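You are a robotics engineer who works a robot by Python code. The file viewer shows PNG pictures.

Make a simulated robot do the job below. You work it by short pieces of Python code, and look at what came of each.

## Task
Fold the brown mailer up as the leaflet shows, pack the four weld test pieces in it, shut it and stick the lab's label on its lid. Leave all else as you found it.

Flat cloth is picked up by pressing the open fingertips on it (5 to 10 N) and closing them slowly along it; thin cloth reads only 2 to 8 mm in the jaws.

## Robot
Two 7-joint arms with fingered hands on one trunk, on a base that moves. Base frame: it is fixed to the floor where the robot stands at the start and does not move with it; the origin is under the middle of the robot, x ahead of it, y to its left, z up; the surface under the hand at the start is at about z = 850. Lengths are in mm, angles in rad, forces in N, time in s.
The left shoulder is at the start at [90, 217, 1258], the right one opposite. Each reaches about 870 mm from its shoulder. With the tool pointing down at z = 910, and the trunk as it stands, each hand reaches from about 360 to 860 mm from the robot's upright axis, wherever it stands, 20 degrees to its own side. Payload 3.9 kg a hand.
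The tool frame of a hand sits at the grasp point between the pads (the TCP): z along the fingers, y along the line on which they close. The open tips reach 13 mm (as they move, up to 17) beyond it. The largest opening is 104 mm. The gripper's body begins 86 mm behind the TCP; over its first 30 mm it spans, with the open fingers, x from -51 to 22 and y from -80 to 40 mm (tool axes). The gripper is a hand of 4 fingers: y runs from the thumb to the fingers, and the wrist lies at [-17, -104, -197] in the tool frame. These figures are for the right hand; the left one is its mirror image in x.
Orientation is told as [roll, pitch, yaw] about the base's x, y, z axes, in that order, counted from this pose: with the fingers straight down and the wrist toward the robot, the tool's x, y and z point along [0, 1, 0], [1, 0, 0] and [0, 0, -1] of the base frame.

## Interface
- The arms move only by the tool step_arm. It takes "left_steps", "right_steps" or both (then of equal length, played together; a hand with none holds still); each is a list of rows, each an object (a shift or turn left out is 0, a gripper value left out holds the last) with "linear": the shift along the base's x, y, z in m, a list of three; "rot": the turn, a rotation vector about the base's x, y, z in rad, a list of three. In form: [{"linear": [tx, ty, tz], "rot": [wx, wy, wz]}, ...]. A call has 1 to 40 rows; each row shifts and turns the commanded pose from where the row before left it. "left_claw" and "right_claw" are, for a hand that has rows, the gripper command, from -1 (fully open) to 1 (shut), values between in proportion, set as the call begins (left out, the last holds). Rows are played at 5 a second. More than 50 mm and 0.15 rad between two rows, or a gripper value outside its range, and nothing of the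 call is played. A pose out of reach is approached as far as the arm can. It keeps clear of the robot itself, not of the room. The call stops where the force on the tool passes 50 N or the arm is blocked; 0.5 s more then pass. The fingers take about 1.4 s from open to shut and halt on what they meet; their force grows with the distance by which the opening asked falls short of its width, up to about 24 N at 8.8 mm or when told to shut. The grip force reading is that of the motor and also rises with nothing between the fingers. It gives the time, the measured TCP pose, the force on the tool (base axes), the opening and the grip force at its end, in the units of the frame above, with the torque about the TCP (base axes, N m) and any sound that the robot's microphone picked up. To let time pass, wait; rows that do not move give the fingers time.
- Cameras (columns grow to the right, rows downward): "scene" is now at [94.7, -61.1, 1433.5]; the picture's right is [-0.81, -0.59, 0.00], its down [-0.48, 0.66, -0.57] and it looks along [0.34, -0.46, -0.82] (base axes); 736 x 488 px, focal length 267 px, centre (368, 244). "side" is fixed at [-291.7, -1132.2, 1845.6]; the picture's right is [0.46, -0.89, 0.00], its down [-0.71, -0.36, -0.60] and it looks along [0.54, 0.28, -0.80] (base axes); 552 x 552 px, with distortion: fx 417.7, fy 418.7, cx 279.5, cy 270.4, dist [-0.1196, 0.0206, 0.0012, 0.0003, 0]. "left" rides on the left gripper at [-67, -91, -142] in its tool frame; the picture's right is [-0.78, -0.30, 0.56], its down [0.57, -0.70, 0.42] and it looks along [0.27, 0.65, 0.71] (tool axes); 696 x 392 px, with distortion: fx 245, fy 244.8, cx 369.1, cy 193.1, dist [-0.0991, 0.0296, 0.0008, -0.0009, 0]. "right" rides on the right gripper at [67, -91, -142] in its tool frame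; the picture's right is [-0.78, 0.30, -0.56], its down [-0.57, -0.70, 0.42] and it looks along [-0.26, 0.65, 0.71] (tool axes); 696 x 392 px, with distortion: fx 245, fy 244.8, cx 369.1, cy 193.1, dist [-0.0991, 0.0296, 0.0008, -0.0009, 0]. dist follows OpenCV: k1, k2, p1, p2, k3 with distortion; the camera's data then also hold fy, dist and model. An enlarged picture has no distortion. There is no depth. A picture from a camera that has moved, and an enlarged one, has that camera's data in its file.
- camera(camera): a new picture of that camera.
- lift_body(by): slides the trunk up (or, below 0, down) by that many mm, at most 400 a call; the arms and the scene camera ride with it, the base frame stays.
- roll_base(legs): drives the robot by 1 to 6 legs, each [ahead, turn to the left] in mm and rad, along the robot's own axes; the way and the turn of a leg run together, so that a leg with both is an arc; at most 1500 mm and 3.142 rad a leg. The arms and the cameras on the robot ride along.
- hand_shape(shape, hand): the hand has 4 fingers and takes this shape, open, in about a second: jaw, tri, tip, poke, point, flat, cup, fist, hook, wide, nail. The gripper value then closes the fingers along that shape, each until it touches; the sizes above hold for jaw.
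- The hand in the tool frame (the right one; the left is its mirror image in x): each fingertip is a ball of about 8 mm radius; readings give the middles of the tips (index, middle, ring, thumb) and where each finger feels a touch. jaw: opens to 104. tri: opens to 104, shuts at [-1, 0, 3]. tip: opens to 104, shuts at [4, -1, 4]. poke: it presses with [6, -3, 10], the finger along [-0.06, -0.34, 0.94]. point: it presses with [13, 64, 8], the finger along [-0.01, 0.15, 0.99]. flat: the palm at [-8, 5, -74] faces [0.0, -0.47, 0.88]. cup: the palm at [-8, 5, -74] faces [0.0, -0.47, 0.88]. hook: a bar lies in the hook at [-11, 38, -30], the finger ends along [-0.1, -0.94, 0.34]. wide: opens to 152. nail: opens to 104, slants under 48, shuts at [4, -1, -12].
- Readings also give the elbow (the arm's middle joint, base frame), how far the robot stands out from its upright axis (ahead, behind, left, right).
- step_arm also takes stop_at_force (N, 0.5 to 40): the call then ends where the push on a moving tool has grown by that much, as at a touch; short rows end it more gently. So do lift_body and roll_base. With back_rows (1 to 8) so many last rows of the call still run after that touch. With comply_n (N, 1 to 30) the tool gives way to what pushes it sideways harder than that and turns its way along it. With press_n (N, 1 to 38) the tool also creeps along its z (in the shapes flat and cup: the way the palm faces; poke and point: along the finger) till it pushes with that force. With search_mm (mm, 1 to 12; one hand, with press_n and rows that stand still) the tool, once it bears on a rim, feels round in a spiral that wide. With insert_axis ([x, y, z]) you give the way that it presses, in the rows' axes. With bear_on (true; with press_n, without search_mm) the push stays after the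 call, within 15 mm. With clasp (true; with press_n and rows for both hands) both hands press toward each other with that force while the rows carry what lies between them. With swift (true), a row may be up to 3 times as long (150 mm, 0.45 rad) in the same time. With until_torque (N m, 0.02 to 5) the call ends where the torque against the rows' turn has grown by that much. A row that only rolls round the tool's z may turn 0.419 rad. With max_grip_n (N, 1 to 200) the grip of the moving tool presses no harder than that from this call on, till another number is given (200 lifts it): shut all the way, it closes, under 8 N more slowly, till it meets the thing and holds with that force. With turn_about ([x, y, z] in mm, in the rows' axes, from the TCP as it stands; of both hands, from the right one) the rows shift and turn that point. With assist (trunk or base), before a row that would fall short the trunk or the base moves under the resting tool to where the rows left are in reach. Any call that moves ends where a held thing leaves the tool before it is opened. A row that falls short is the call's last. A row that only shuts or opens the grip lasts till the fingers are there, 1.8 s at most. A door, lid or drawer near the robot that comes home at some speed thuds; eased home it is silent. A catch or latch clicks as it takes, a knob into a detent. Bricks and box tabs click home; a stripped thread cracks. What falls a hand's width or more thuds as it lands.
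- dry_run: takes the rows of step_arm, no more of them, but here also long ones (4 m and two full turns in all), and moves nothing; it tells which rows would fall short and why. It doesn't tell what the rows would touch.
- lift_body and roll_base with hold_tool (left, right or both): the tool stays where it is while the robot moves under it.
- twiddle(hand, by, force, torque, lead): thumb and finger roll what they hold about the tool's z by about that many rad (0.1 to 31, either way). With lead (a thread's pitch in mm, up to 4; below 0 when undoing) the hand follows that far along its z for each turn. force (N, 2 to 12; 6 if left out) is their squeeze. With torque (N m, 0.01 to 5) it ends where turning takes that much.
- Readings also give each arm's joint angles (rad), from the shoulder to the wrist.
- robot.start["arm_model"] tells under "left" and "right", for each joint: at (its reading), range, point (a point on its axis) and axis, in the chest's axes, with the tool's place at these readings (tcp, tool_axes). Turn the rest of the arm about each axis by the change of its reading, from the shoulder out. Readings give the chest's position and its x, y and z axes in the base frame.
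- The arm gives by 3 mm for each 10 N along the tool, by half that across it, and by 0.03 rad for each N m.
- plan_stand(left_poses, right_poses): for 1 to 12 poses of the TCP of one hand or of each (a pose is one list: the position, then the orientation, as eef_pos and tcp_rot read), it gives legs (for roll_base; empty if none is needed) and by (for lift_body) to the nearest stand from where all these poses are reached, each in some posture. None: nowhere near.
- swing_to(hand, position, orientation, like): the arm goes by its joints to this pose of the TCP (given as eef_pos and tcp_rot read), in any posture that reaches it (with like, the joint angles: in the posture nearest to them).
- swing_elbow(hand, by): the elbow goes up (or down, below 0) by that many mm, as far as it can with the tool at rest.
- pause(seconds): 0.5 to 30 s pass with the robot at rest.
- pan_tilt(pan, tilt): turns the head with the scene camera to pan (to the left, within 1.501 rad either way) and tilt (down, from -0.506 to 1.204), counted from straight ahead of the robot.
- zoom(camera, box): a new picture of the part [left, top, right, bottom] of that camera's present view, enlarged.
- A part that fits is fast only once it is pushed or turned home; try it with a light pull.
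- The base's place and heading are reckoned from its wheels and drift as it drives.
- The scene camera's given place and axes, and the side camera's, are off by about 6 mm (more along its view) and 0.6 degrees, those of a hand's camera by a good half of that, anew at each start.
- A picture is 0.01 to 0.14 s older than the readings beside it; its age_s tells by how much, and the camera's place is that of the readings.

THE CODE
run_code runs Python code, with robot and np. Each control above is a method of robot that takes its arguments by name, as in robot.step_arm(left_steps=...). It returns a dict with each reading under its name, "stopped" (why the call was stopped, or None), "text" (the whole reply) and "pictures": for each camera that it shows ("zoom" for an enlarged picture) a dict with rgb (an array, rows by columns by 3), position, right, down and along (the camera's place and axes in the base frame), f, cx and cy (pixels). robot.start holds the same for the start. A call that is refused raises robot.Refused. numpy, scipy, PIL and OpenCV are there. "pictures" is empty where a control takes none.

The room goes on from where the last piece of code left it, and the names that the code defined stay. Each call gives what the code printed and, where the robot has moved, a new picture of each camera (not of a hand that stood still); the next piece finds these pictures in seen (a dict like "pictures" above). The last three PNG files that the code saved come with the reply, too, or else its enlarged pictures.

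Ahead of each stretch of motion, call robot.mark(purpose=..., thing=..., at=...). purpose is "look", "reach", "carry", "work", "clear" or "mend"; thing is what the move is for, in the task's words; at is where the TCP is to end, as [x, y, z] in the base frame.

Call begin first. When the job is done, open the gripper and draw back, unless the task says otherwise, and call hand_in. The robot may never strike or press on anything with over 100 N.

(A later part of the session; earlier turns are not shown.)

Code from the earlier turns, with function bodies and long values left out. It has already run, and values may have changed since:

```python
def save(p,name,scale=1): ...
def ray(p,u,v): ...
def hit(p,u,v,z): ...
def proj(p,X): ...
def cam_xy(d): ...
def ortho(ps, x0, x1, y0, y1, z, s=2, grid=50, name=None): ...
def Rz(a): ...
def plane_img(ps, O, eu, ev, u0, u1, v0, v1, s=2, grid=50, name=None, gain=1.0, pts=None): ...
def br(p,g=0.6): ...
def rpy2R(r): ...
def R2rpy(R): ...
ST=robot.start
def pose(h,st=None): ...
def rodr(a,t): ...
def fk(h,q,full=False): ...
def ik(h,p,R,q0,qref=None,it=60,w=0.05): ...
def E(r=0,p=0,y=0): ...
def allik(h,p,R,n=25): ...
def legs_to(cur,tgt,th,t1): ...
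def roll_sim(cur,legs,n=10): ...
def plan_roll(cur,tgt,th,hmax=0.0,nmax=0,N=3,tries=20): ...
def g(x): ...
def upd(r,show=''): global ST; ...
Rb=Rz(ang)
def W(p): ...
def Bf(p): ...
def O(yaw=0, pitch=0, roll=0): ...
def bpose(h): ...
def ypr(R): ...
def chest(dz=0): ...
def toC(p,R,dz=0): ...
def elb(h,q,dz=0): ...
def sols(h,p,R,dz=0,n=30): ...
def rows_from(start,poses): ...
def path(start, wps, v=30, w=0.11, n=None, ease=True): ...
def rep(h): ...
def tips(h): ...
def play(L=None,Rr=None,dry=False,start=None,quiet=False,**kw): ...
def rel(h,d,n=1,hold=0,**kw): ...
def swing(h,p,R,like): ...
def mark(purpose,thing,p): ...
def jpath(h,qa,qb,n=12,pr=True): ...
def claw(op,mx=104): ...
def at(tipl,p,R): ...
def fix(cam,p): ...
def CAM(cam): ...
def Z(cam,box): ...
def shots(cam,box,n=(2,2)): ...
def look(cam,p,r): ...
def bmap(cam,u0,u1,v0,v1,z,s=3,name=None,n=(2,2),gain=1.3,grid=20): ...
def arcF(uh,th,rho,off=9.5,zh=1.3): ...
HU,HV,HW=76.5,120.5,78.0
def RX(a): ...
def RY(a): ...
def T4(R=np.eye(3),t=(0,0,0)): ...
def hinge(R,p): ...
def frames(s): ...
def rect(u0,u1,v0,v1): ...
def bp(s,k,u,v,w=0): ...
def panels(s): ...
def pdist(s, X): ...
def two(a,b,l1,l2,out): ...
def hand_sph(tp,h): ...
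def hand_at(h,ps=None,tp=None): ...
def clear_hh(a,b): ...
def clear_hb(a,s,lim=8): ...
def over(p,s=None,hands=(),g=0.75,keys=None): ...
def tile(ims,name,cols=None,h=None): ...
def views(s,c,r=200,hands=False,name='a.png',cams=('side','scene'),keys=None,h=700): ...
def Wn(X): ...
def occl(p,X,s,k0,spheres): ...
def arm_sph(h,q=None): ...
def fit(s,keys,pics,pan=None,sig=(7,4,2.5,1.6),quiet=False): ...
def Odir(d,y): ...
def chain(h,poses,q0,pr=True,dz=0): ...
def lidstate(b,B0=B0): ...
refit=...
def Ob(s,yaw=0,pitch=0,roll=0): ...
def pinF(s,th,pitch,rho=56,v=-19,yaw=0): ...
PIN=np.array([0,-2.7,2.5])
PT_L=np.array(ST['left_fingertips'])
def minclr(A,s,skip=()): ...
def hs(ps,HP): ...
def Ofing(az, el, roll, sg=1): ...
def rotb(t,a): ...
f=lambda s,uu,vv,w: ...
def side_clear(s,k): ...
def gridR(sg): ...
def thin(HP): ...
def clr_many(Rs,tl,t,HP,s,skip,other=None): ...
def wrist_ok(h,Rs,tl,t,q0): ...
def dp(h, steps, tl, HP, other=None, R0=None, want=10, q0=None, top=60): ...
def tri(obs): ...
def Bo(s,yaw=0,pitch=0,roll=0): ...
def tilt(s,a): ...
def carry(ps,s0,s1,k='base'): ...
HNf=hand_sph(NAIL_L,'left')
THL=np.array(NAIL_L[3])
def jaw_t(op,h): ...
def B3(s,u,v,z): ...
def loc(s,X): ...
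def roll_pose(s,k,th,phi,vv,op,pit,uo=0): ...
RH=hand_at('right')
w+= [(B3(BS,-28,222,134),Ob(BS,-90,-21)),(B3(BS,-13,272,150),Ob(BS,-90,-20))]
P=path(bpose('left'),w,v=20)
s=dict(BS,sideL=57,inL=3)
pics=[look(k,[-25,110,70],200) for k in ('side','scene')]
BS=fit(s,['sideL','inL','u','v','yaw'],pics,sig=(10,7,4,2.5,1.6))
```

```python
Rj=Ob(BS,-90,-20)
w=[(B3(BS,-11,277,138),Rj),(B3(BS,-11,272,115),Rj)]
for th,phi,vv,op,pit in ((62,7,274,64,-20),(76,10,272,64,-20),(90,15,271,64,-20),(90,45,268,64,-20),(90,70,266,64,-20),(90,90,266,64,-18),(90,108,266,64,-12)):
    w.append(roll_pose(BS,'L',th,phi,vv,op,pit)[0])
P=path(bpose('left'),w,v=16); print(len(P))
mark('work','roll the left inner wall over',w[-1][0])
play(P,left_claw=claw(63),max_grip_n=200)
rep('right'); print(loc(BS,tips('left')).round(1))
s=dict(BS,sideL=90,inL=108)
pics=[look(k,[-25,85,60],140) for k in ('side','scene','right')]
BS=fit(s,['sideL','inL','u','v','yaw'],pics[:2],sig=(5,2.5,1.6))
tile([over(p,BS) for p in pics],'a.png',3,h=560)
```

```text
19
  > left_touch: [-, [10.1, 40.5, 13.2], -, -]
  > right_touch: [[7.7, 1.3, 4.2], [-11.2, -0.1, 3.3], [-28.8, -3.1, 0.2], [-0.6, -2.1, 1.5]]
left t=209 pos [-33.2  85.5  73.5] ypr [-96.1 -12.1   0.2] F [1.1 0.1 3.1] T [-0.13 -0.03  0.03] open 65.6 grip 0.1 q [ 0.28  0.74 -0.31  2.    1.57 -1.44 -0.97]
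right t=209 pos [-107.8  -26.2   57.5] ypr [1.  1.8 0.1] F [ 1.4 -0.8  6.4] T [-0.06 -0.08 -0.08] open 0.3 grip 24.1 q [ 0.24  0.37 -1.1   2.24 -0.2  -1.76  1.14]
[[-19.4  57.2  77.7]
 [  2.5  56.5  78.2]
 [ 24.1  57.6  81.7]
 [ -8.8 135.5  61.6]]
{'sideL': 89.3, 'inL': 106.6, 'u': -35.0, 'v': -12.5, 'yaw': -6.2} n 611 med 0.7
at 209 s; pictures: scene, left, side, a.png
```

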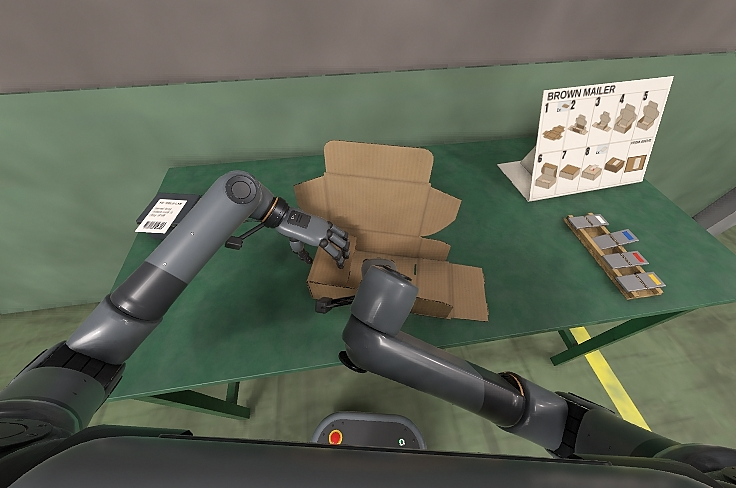

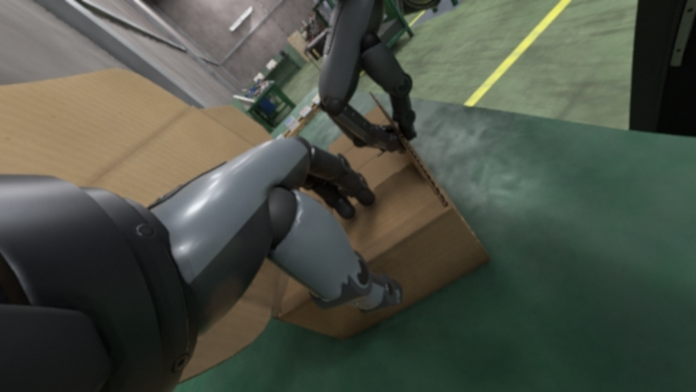

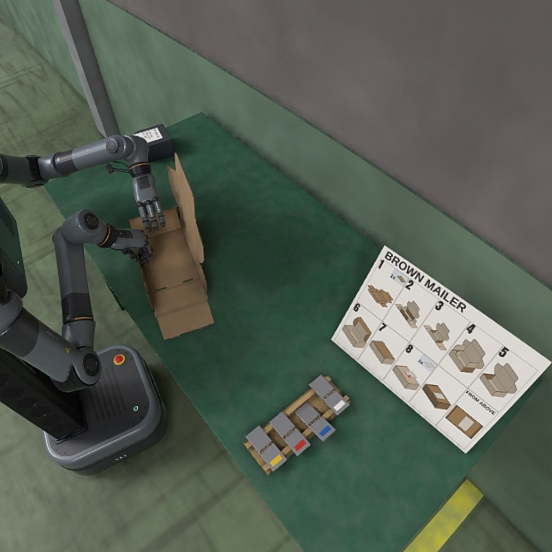

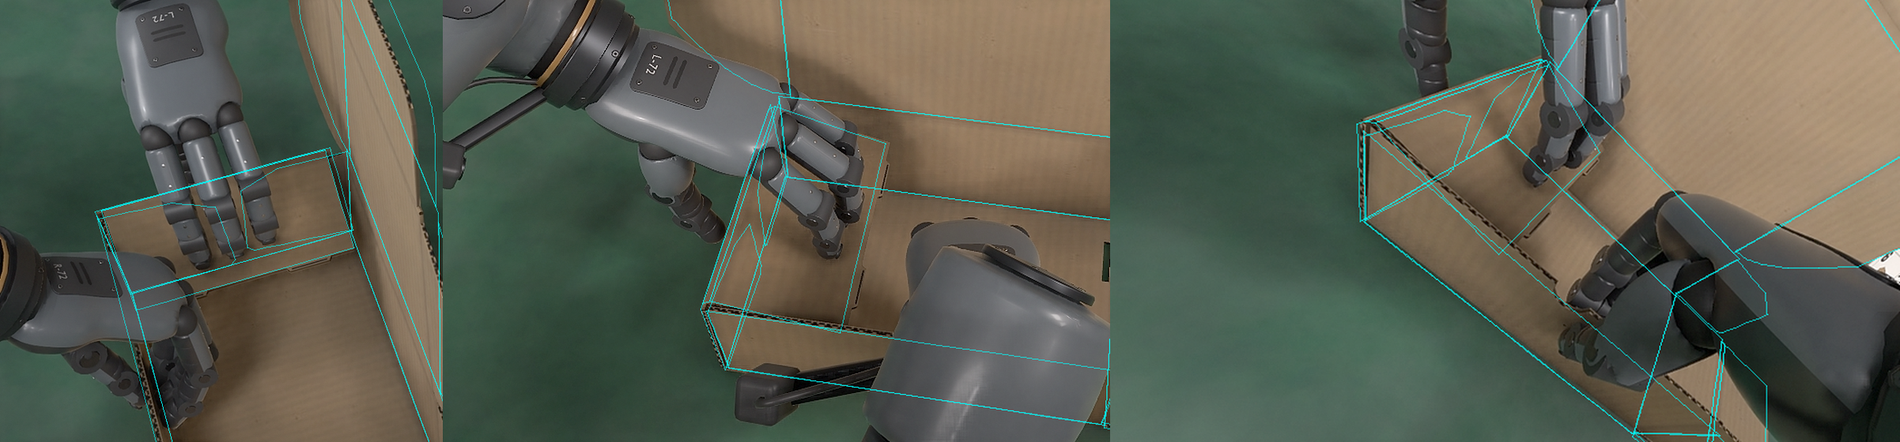

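```python
for phi,vv,op,pit,n in ((135,266,48,-6,3),(160,264,30,-2,2)):
    ps=roll_pose(BS,'L',90,phi,vv,op,pit)[0]; ps=(ps[0]+[0,1,0],ps[1])
    mark('work','roll the left inner wall over',ps[0])
    play(path(bpose('left'),[ps],n=n),left_claw=claw(op-2))
    print(loc(BS,tips('left')).round(1))
rep('right')
s=dict(BS,sideL=89,inL=160,back=85)
pics=[look(k,[-25,85,50],140) for k in ('side','scene','right')]
tile([br(p,.8) for p in pics],'a.png',3,h=560)
```

```text
> left_touch: [[-9.4, 26.6, 8.6], -, -, [-0.1, -22.8, 4.5]]
  > right_touch: [[8.3, 2.2, 3.2], [-9.7, 0.3, 4.5], [-28.6, -2.7, 0.1], [-0.1, -1.3, 1.3]]
left t=210 pos [-34.4  86.1  45.7] ypr [-96.1  -6.1  -0.5] F [-1.1 -0.4  1.2] T [-0.05  0.02  0.01] open 50.6 grip 4.8 q [ 0.3   0.74 -0.4   1.99  1.46 -1.43 -0.94]
[[-20.3  66.   45.2]
 [  0.4  62.1  45.1]
 [ 22.3  68.9  48.8]
 [-10.2 129.5  39.4]]
STOPPED: stopped in row 2 (left hand): the held thing left the tool; the commanded pose is now the measured one
  > left_touch: [[-9.1, 17.5, 6.1], -, -, [0.7, -12.1, 2.3]]
  > right_touch: [[8.5, 1.7, 4.6], [-10.9, 0.0, 4.8], [-29.2, -3.3, 0.1], [-1.3, -2.0, 2.3]]
left t=212 pos [-36.8  97.2  34.7] ypr [-96.1  -1.9   0.1] F [-0.6 -0.8 -0.2] T [-0.03  0.03  0.  ] open 31.8 grip 7.5 q [ 0.3   0.76 -0.44  2.    1.4  -1.43 -0.93]
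[[-22.7  85.2  30.6]
 [ -3.3  83.   32.7]
 [ 18.7  80.8  35.5]
 [-13.8 128.6  32. ]]
right t=212 pos [-107.8  -26.2   57.5] ypr [1.  1.8 0.1] F [ 0.3 -0.9  7. ] T [-0.04 -0.05 -0.06] open 0.3 grip 23.8 q [ 0.24  0.37 -1.1   2.24 -0.2  -1.76  1.14]
at 212 s; pictures: scene, left, side, a.png
```

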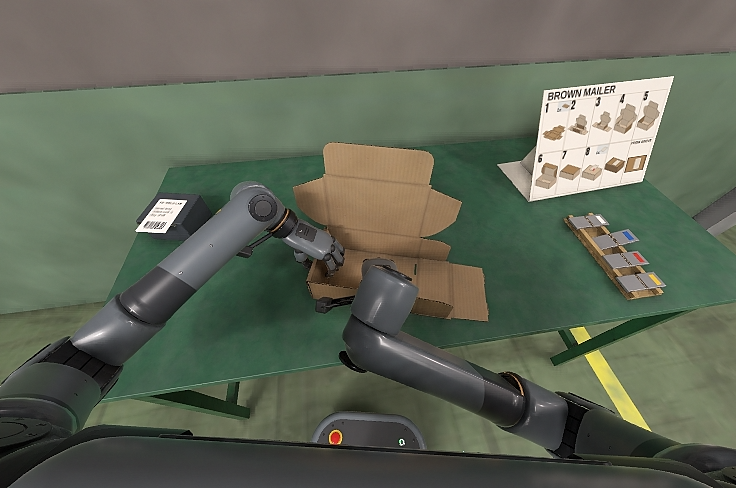

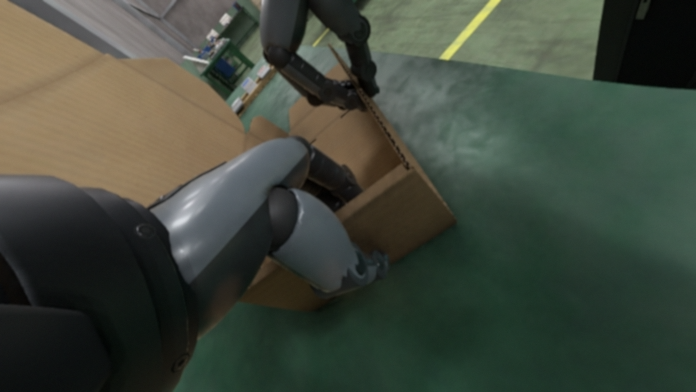

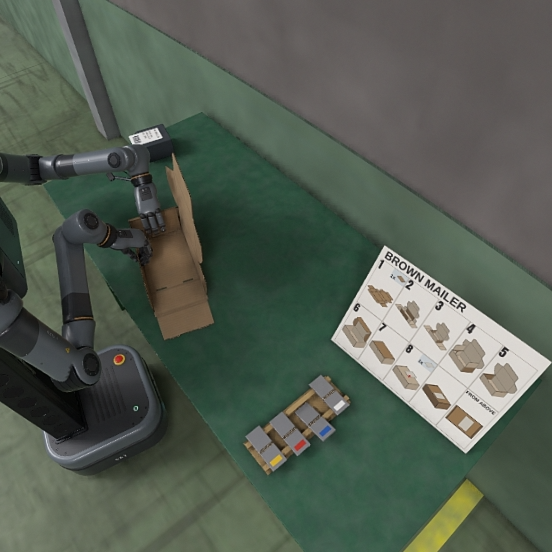

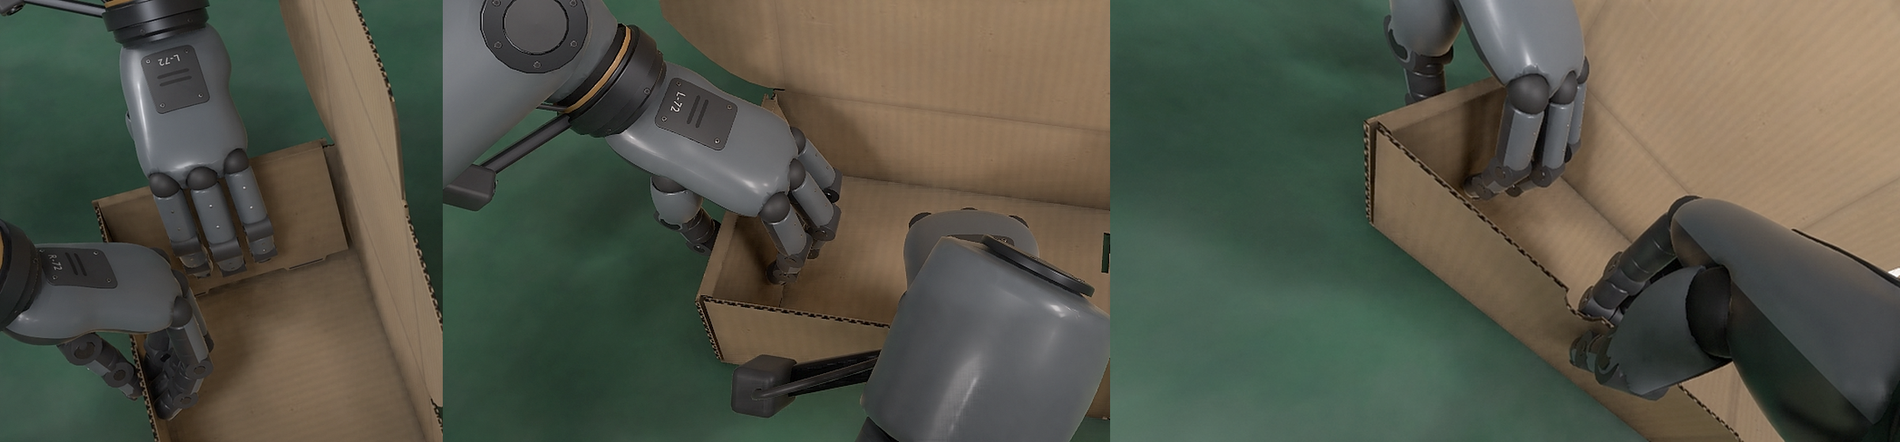

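```python
print(loc(BS,bpose('left')[0]).round(1))
ps=(B3(BS,-12,116.5,30),Ob(BS,-90,0))
mark('work','tabs of the left wall into their slots',ps[0])
r=play(path(bpose('left'),[ps],n=2)+[ps]*2,left_claw=1)
print(r['text'])
print(loc(BS,tips('left')).round(1)); rep('right')
pics=[look(k,[-25,85,50],140) for k in ('side','scene','right')]
tile([br(p,.8) for p in pics],'a.png',3,h=560)
```

```text
[-13.6 108.9  34.7]
  > left_touch: [[-7.7, 13.0, 5.0], [10.7, 12.4, 3.2], [30.9, 12.3, 0.2], [0.8, -7.6, 1.4]]
  > right_touch: [[7.8, 1.8, 4.4], [-9.9, 0.0, 3.5], [-29.0, -3.5, 0.6], [-0.3, -1.8, 2.0]]
left t=213 pos [-35.2 101.1  32.7] ypr [-96.1  -0.8  -0.2] F [-3.1 -4.9  7. ] T [-0.16  0.07  0.03] open 21.5 grip 22.8 q [ 0.31  0.77 -0.44  1.99  1.4  -1.43 -0.93]
clock: 213.3
left_eef_pos: [331.2, -345.4, 882.7]
left_tcp_rot: [-0.003, -0.014, -2.273]
left_ft_force: [-5.3, -2.3, 7.0]
left_mean force: [-5.54, -1.79, 6.69]
left_torque: [-0.09, 0.15, 0.03]
left_opening: 21.5
left_grip_force: 22.8
left_shape: jaw
left_fingertips: [[-8.0, 17.5, 3.5], [11.3, 18.7, 2.4], [31.1, 19.1, 0.5], [-0.2, -13.7, 1.7]]
left_touch: [[-7.7, 13.0, 5.0], [10.7, 12.4, 3.2], [30.9, 12.3, 0.2], [0.8, -7.6, 1.4]]
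left_joint angles: [0.309, 0.77, -0.44, 1.988, 1.396, -1.433, -0.93]
left_elbow: [252.7, 36.3, 1039.5]
right_eef_pos: [199.6, -409.9, 907.5]
right_tcp_rot: [0.003, 0.032, -0.576]
right_ft_force: [1.2, 0.2, 7.4]
right_mean force: [2.43, -0.06, 6.8]
right_still pressing with: 7
right_torque: [-0.02, -0.02, -0.05]
right_opening: 0.3
right_grip_force: 24.1
right_shape: jaw
right_fingertips: [[7.3, 6.4, 4.3], [-10.8, 4.8, 4.2], [-29.7, 3.5, -0.7], [0.0, -8.3, 1.8]]
right_touch: [[7.8, 1.8, 4.4], [-9.9, 0.0, 3.5], [-29.0, -3.5, 0.6], [-0.3, -1.8, 2.0]]
right_joint angles: [0.241, 0.368, -1.1, 2.234, -0.197, -1.754, 1.143]
right_elbow: [-161.6, -535.5, 968.0]
left joints allow a turn about the tool's z of: [2.793, -1.571]
trunk travel left (down, up): [-689.0, 251.0]
robot x, y, heading: [-127.8, -205.3, -0.593]
stands out: [539.0, 240.0, 488.0, 370.0]
chest position: [-127.5, -199.2, 1237.1]
chest axes: [[0.8291, -0.5591, 0.0014], [0.5591, 0.8291, 0.0006], [-0.0015, 0.0003, 1.0]]
head pan, tilt: [0.051, 0.93]
[[-20.4  95.3  29.5]
 [ -1.1  94.2  30.5]
 [ 18.7  93.8  32.4]
 [-12.6 126.5  30.8]]
right t=213 pos [-108.   -26.1   57.5] ypr [1.1 1.8 0.2] F [0.9 0.8 7.4] T [-0.01 -0.03 -0.05] open 0.3 grip 24.1 q [ 0.24  0.37 -1.1   2.23 -0.2  -1.75  1.14]
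at 214 s; pictures: scene, left, side, a.png
```

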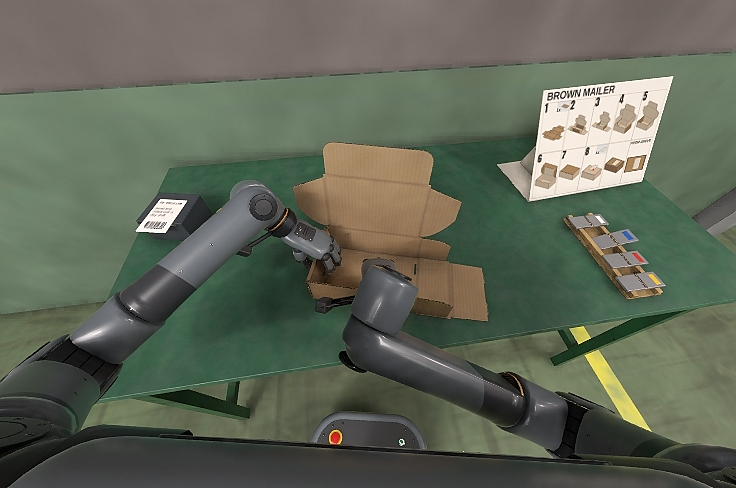

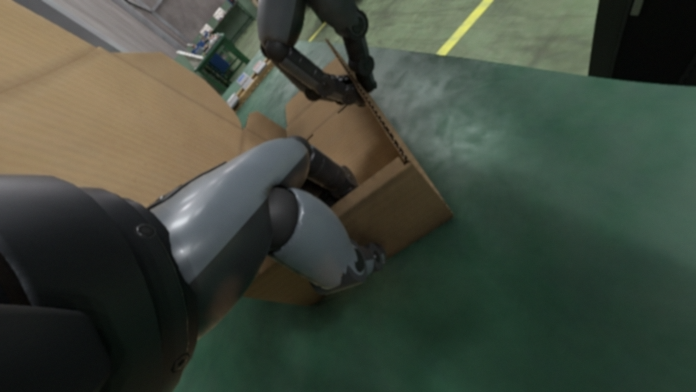

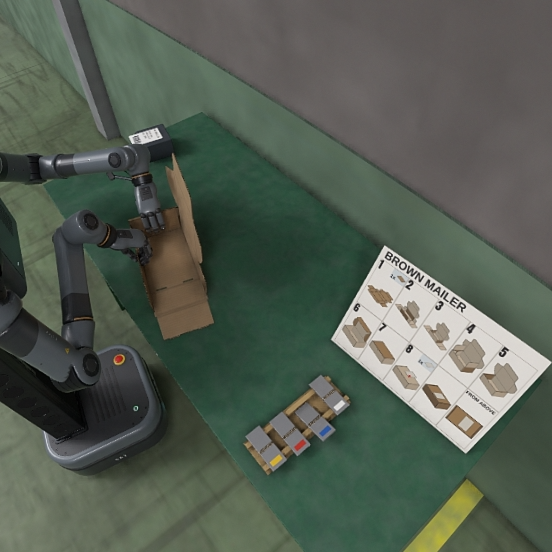

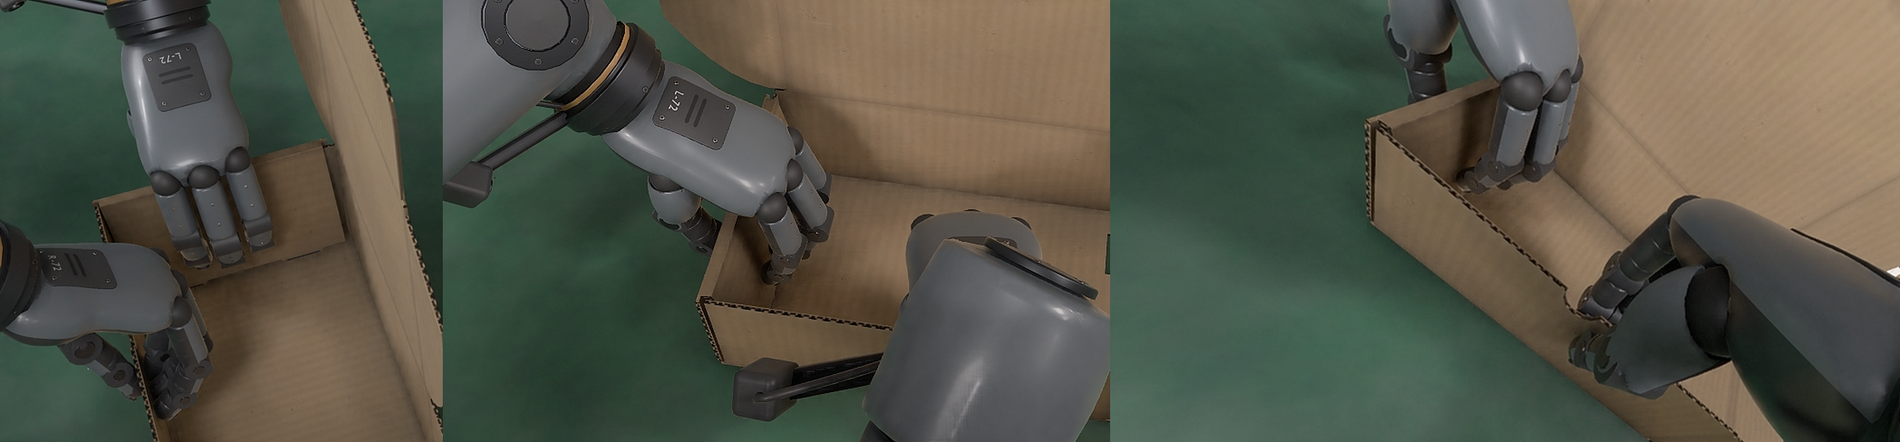

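```python
s=dict(BS,sideL=89,inL=169,back=87)
c=B3(BS,0,105,10)
p1=look('side',c,85); p2=look('scene',B3(BS,0,105,30),90); p3=look('right',B3(BS,0,110,40),70); p4=look('left',B3(BS,-40,118,50),60)
tile([br(p,.7) for p in (p1,p2)],'a.png',2,h=760)
tile([br(p,.7) for p in (p3,p4)],'b.png',2,h=540)
pics=[look(k,[-25,60,90],230) for k in ('side','scene')]
s=fit(s,['sideL','inL','u','v','yaw','back','front'],pics,sig=(5,2.5,1.6))
tile([over(p,s) for p in (p1,p2)],'c.png',2,h=760)
```

```text
{'sideL': 89.3, 'inL': 460.2, 'u': -34.9, 'v': -13.6, 'yaw': -6.5, 'back': 85.2, 'front': 89.3} n 1277 med 0.7
at 215 s; pictures: a.png, b.png, c.png
```

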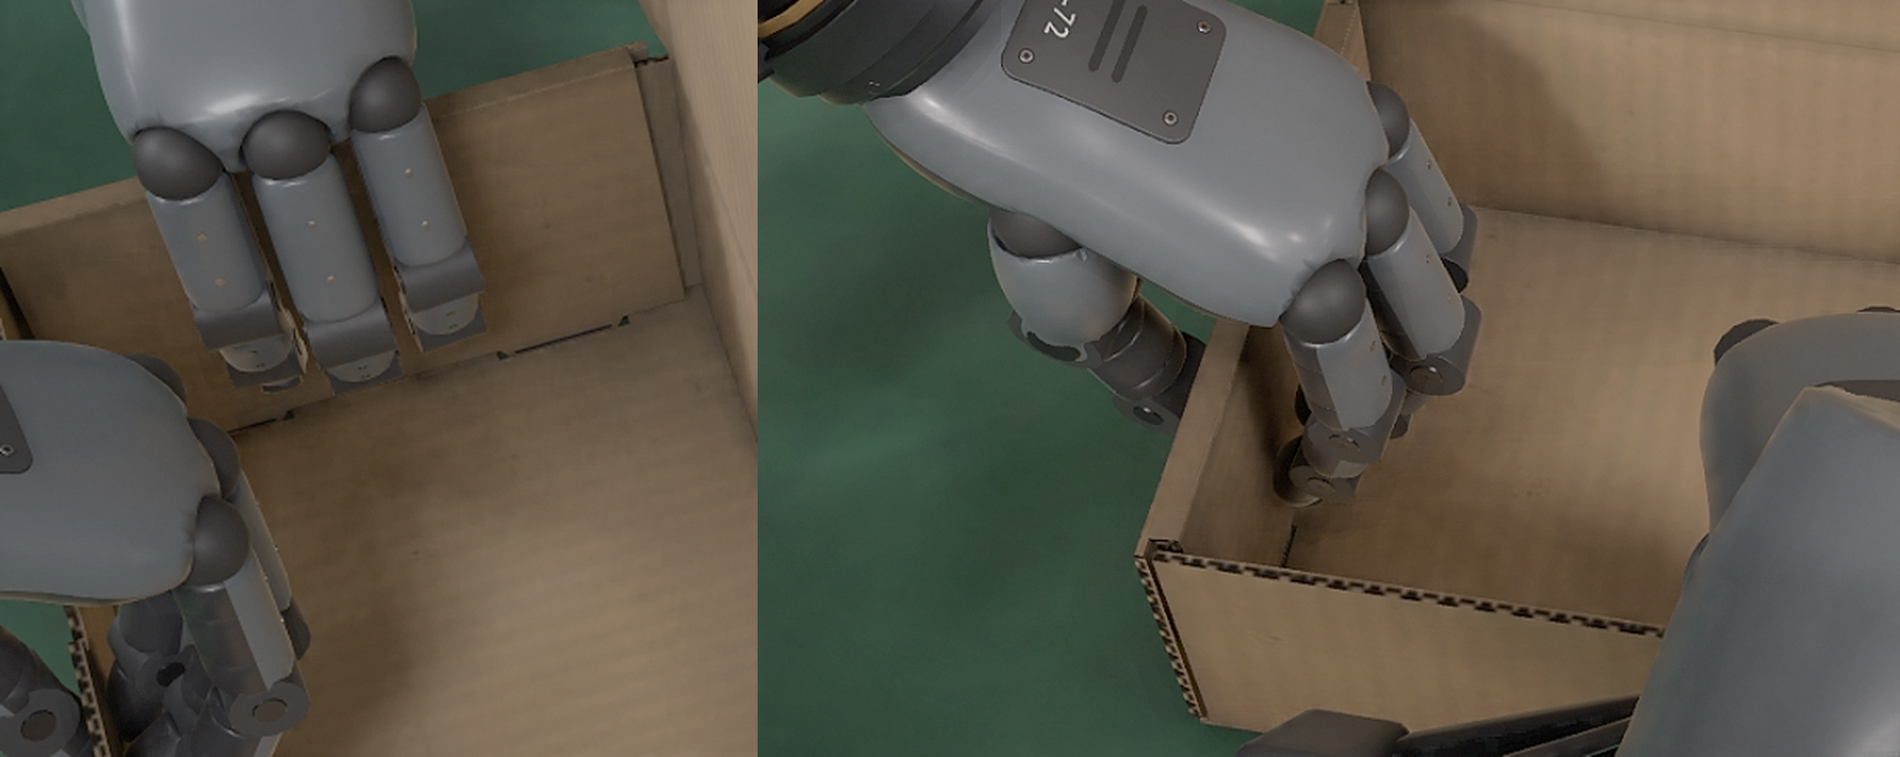

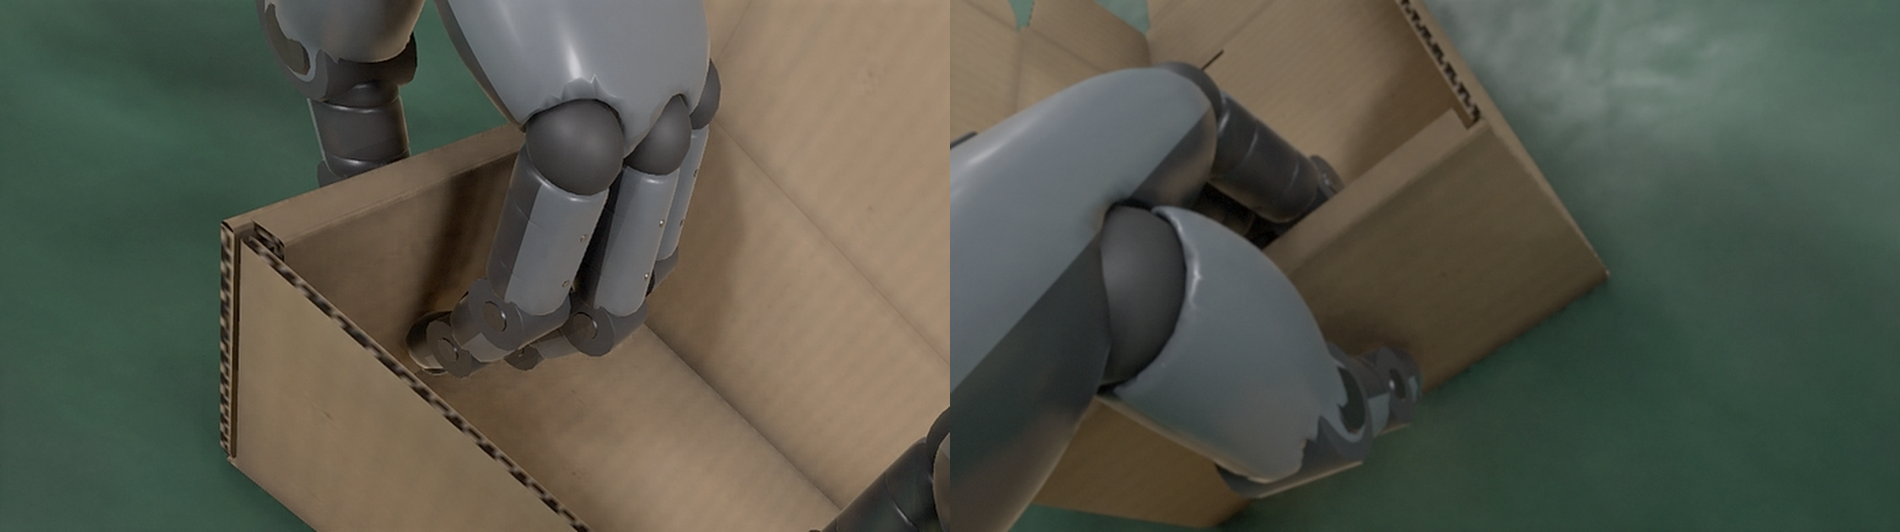

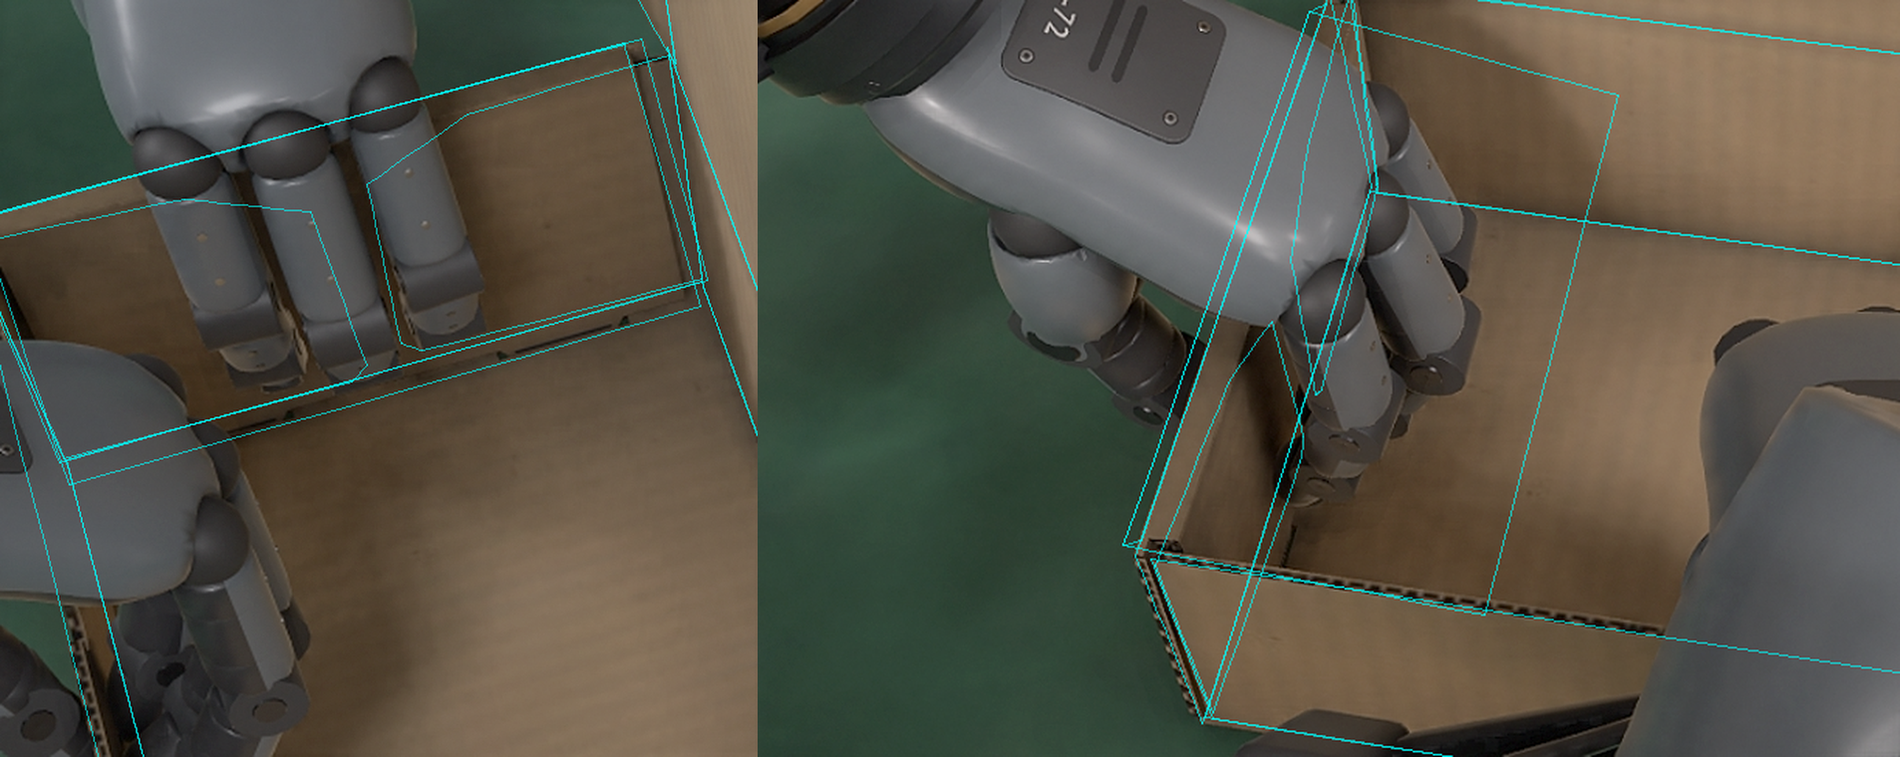

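```python
BS=dict(BS,u=-34.9,v=-13.6,yaw=-6.5,back=85.2,front=89.3,sideL=89.3,inL=175)
def lmap(cam,s,u0,u1,v0,v1,z,sc=8,grid=10):
    c=look(cam,B3(s,(u0+u1)/2,(v0+v1)/2,z),max(u1-u0,v1-v0)*0.55); Y=Rb@Rz(np.radians(s['yaw']))
    return plane_img([CAM(cam),c],W(B3(s,0,0,z)),Y[:,0],Y[:,1],u0,u1,v0,v1,s=sc,name=None,gain=1.7,grid=grid)
ims=[lmap(k,BS,-85,85,85,135,z,6) for k,z in (('side',2.5),('scene',2.5),('side',82),('scene',82),('right',82))]
tile(ims,'a.png',5)
```

```text
at 215 s; pictures: a.png
```

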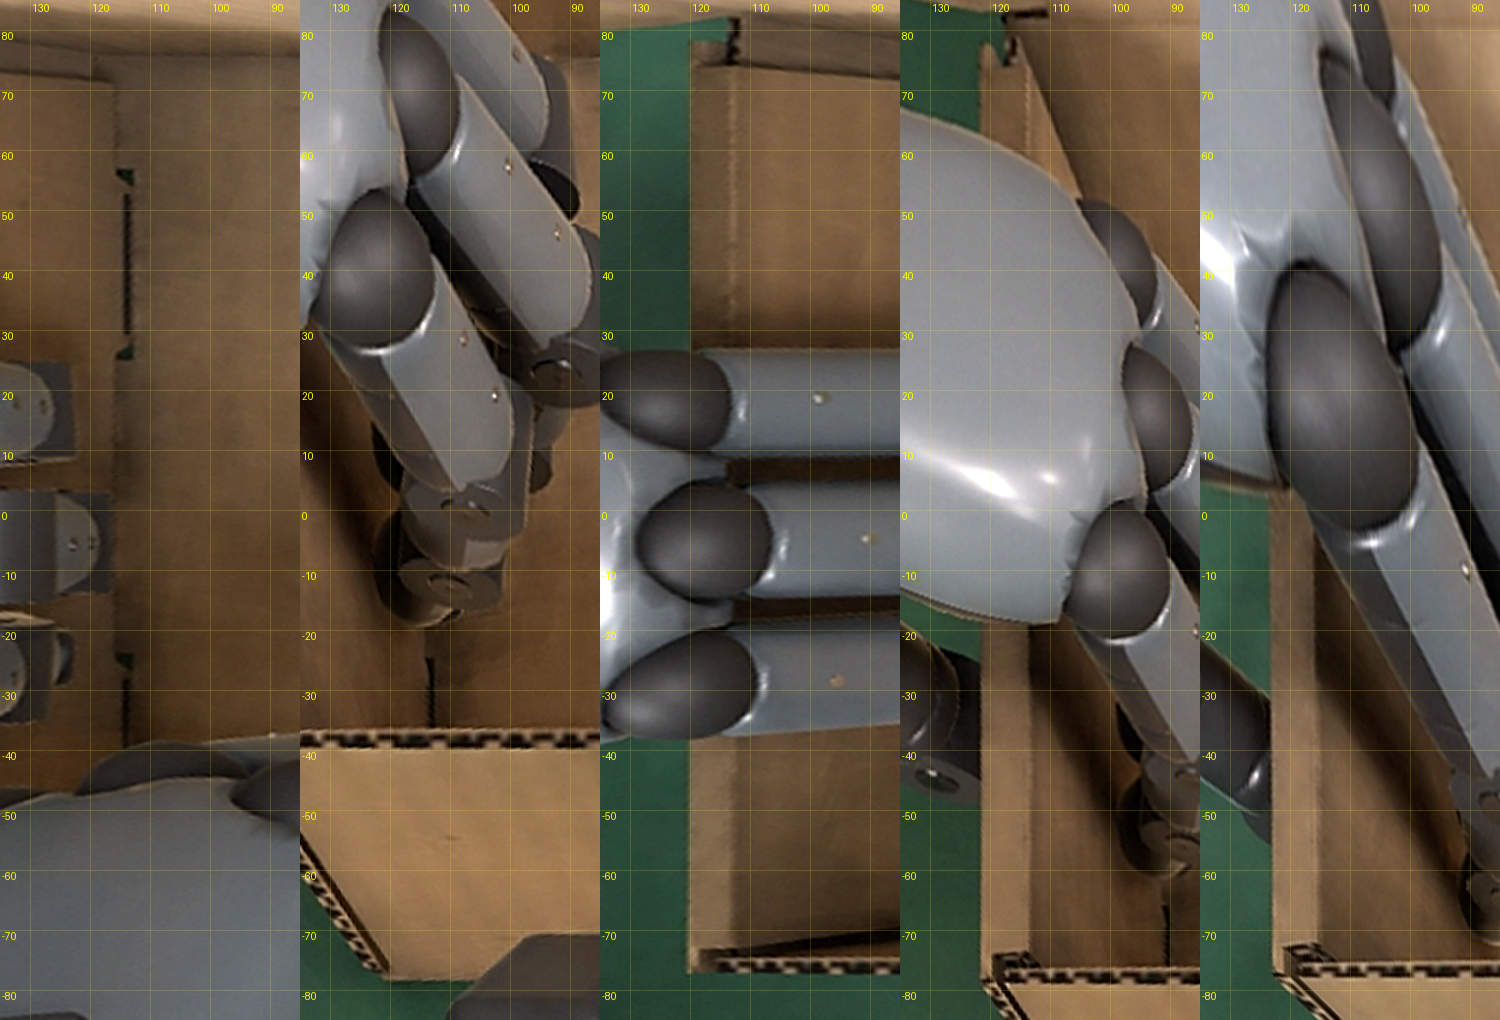

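```python
r=upd(robot.pause(seconds=0.5)); rep('left'); rep('right'); print(loc(BS,tips('left')).round(1)); print([l for l in r['text'].split('\n') if not l.startswith(('left','right'))])
```

```text
> left_touch: [[-8.9, 6.9, 2.8], [10.1, 7.7, 2.3], [31.1, 6.9, -1.3], [-0.1, -3.5, 0.2]]
  > right_touch: [[8.4, 1.2, 3.8], [-9.6, -0.7, 4.0], [-29.4, -2.8, -0.3], [0.4, -2.3, 1.9]]
left t=216 pos [-33.1 106.1  31.6] ypr [-96.1  -0.3  -0.1] F [-2.3  1.3  5.8] T [-0.02  0.02  0.01] open 12.6 grip 24.0 q [ 0.31  0.77 -0.44  1.99  1.39 -1.44 -0.93]
right t=216 pos [-108.2  -26.5   57.5] ypr [1.  1.8 0.2] F [-0.1 -0.6  6. ] T [-0.05 -0.02 -0.07] open 0.3 grip 24.0 q [ 0.24  0.37 -1.1   2.24 -0.2  -1.76  1.14]
[[-19.6 107.2  28.3]
 [ -1.7 106.3  29.6]
 [ 18.9 106.3  31.6]
 [-12.  127.3  31.5]]
['clock: 215.6', 'trunk travel left (down, up): [-689.0, 251.0]', 'robot x, y, heading: [-127.8, -205.3, -0.593]', 'stands out: [540.0, 240.0, 489.0, 370.0]', 'chest position: [-125.8, -199.3, 1236.9]', 'chest axes: [[0.8294, -0.5586, 0.0011], [0.5586, 0.8294, 0.0], [-0.0009, 0.0006, 1.0]]', 'head pan, tilt: [0.051, 0.93]']
at 216 s; pictures: scene, left, side
```

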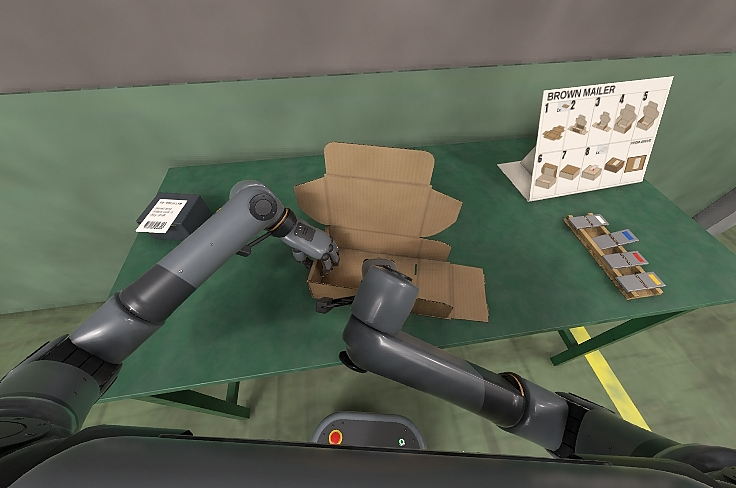

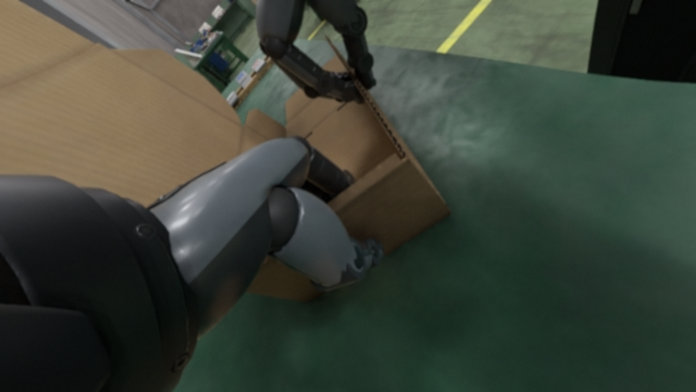

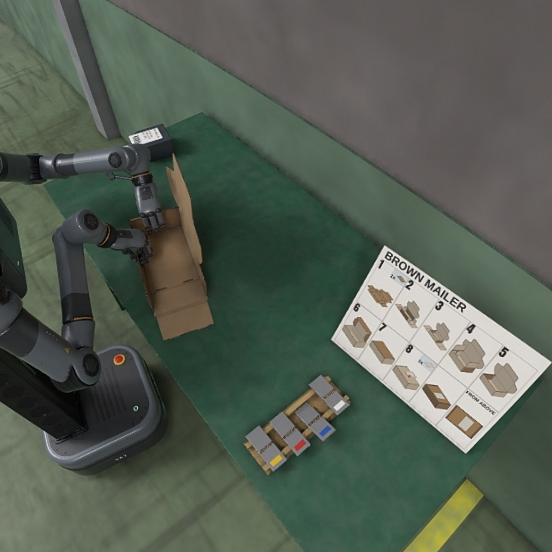

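```python
BS=dict(BS,sideL=90,inL=180,efL=90,ebL=90)
refit(['u','v','yaw','back','front','dustL'],c=[-25,-10,90],r=300)
print(BS); print(PT_L)
PT_R=np.array(PT_L)*[-1,1,1]; HPR=hand_sph(PT_R,'right'); TIPR=PT_R[0]
tL=at(np.array(PIN),bp(BS,'front',-HU-56,22),Ob(BS,-4.3,2)); HJL=hand_sph(jaw_t(0,'left'),'left')
print('left',tL[0].round(),ypr(tL[1])); chain('left',[tL],ST['left_joint angles'])
q=ST['right_joint angles']
for k,uu,o in (('efR',-123.5,(10,70,150)),('ebR',123.5,(-45,41,60))):
    R=Rz(np.radians(BS['yaw']))@Ofing(*o,-1); print(k,ypr(R))
    for a in (-15,0,30,60,90,122):
        s=dict(BS,**{k:max(a,0)}); 
        if k=='ebR': s['efR']=88
        ps=at(TIPR,bp(dict(s,**{k:a}),k,uu,-172,-9.3),R)
        print(a,(ps[0]+ps[1]@TIPR).round(),clear_hb(hs(ps,HPR),s,6),clear_hh(hs(ps,HPR),hs(tL,HJL))); q=chain('right',[ps],q)[-1]
```

```text
{'u': -34.9, 'v': -12.7, 'yaw': -6.6, 'back': 85.1, 'front': 89.3, 'dustL': 11.9} n 1446 med 0.7
{'u': -34.9, 'v': -12.7, 'yaw': -6.6, 'front': 89.3, 'back': 85.1, 'lid': 0, 'dustL': 11.9, 'tuck': 0, 'dustR': 0, 'ebL': 90, 'efL': 90, 'z': 0, 'pitch': 0, 'roll': 0, 'sideL': 90, 'inL': 180}
[[-13.8  63.8   0.3]
 [ 10.5  -6.9 -55.2]
 [ 30.5 -10.  -61.5]
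 [-18.5  29.5 -26. ]]
left [-106.   17.   60.] [-10.9   2.    0. ]
   [-0.1   0.29 -0.83  2.35 -0.24 -1.58  0.61] err 0 0.00 margin 0.16 elbow [-436.  250.  103.] wrist [-199.   52.  260.]
efR [ 41.8 -17.2  10.3]
-15 [-154. -168.   48.] [] (np.float64(169.1), 'idxtip', 'idxtip')
   [-0.57 -0.37  0.21  2.48  0.82 -1.7  -1.05] err 14 0.02 margin 0.03 elbow [-535. -151.  138.] wrist [-260. -368.  165.]
0 [-140. -174.   48.] ['efR-idx 0', 'efR-idxtip -0'] (np.float64(171.2), 'idxtip', 'idx')
   [-0.52 -0.37  0.23  2.48  0.8  -1.71 -1.03] err 7 0.01 margin 0.03 elbow [-526. -153.  133.] wrist [-252. -370.  172.]
30 [-112. -174.   49.] ['efR-idx 2', 'efR-idxtip -0'] (np.float64(166.0), 'idxtip', 'idx')
   [-0.48 -0.26  0.19  2.46  0.81 -1.64 -0.93] err 0 0.00 margin 0.06 elbow [-524. -183.  123.] wrist [-230. -367.  178.]
60 [ -87. -161.   49.] ['efR-idx 3', 'efR-idxtip 0'] (np.float64(150.3), 'idxtip', 'idx')
   [-0.44 -0.16  0.11  2.41  0.8  -1.55 -0.84] err 0 0.00 margin 0.10 elbow [-519. -209.  115.] wrist [-205. -354.  179.]
90 [ -72. -137.   49.] ['efR-idx 3', 'efR-idxtip -0'] (np.float64(126.8), 'idxtip', 'idx')
   [-0.44 -0.08  0.    2.39  0.77 -1.44 -0.75] err 0 0.00 margin 0.12 elbow [-520. -230.  113.] wrist [-190. -330.  179.]
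122 [ -72. -106.   49.] ['efR-idx 2', 'efR-idxtip -0'] (np.float64(97.6), 'idxtip', 'idx')
   [-0.47 -0.   -0.13  2.4   0.71 -1.33 -0.66] err 0 0.00 margin 0.11 elbow [-531. -247.  115.] wrist [-190. -299.  179.]
ebR [17.7 22.2 44.9]
-15 [  49. -191.   46.] [] (np.float64(217.3), 'idxtip', 'idx')
   [ 0.2   0.16  0.18  1.87  0.89 -1.85  0.32] err 0 0.00 margin 0.16 elbow [-336. -304.  114.] wrist [  -9. -378.  219.]
0 [  35. -194.   47.] ['ebR-idx 4', 'ebR-idxtip -0'] (np.float64(212.1), 'idxtip', 'idx')
   [ 0.15  0.19  0.16  1.93  0.93 -1.84  0.35] err 0 0.00 margin 0.17 elbow [-351. -313.  111.] wrist [ -23. -381.  220.]
30 [   7. -188.   50.] ['ebR-idx 6', 'ebR-idxtip -0'] (np.float64(194.3), 'idxtip', 'idx')
   [ 0.06  0.2   0.13  2.04  0.96 -1.83  0.39] err 0 0.00 margin 0.18 elbow [-378. -319.  107.] wrist [ -50. -375.  222.]
60 [ -14. -169.   52.] ['ebR-idxtip 0'] (np.float64(168.9), 'idxtip', 'idx')
   [-0.02  0.22  0.07  2.14  0.96 -1.8   0.44] err 0 0.00 margin 0.21 elbow [-401. -322.  105.] wrist [ -72. -356.  224.]
90 [ -23. -142.   53.] ['ebR-idx 5', 'ebR-idxtip 0'] (np.float64(141.1), 'idxtip', 'idx')
   [-0.05  0.24 -0.01  2.19  0.94 -1.74  0.5 ] err 0 0.00 margin 0.26 elbow [-411. -325.  105.] wrist [ -80. -329.  225.]
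122 [ -16. -113.   52.] ['ebR-idx 2', 'ebR-idxtip 0'] (np.float64(117.9), 'idxtip', 'idx')
   [-0.03  0.26 -0.11  2.18  0.92 -1.68  0.57] err 0 0.00 margin 0.33 elbow [-404. -328.  106.] wrist [ -74. -300.  225.]
at 216 s; pictures: a.png
```

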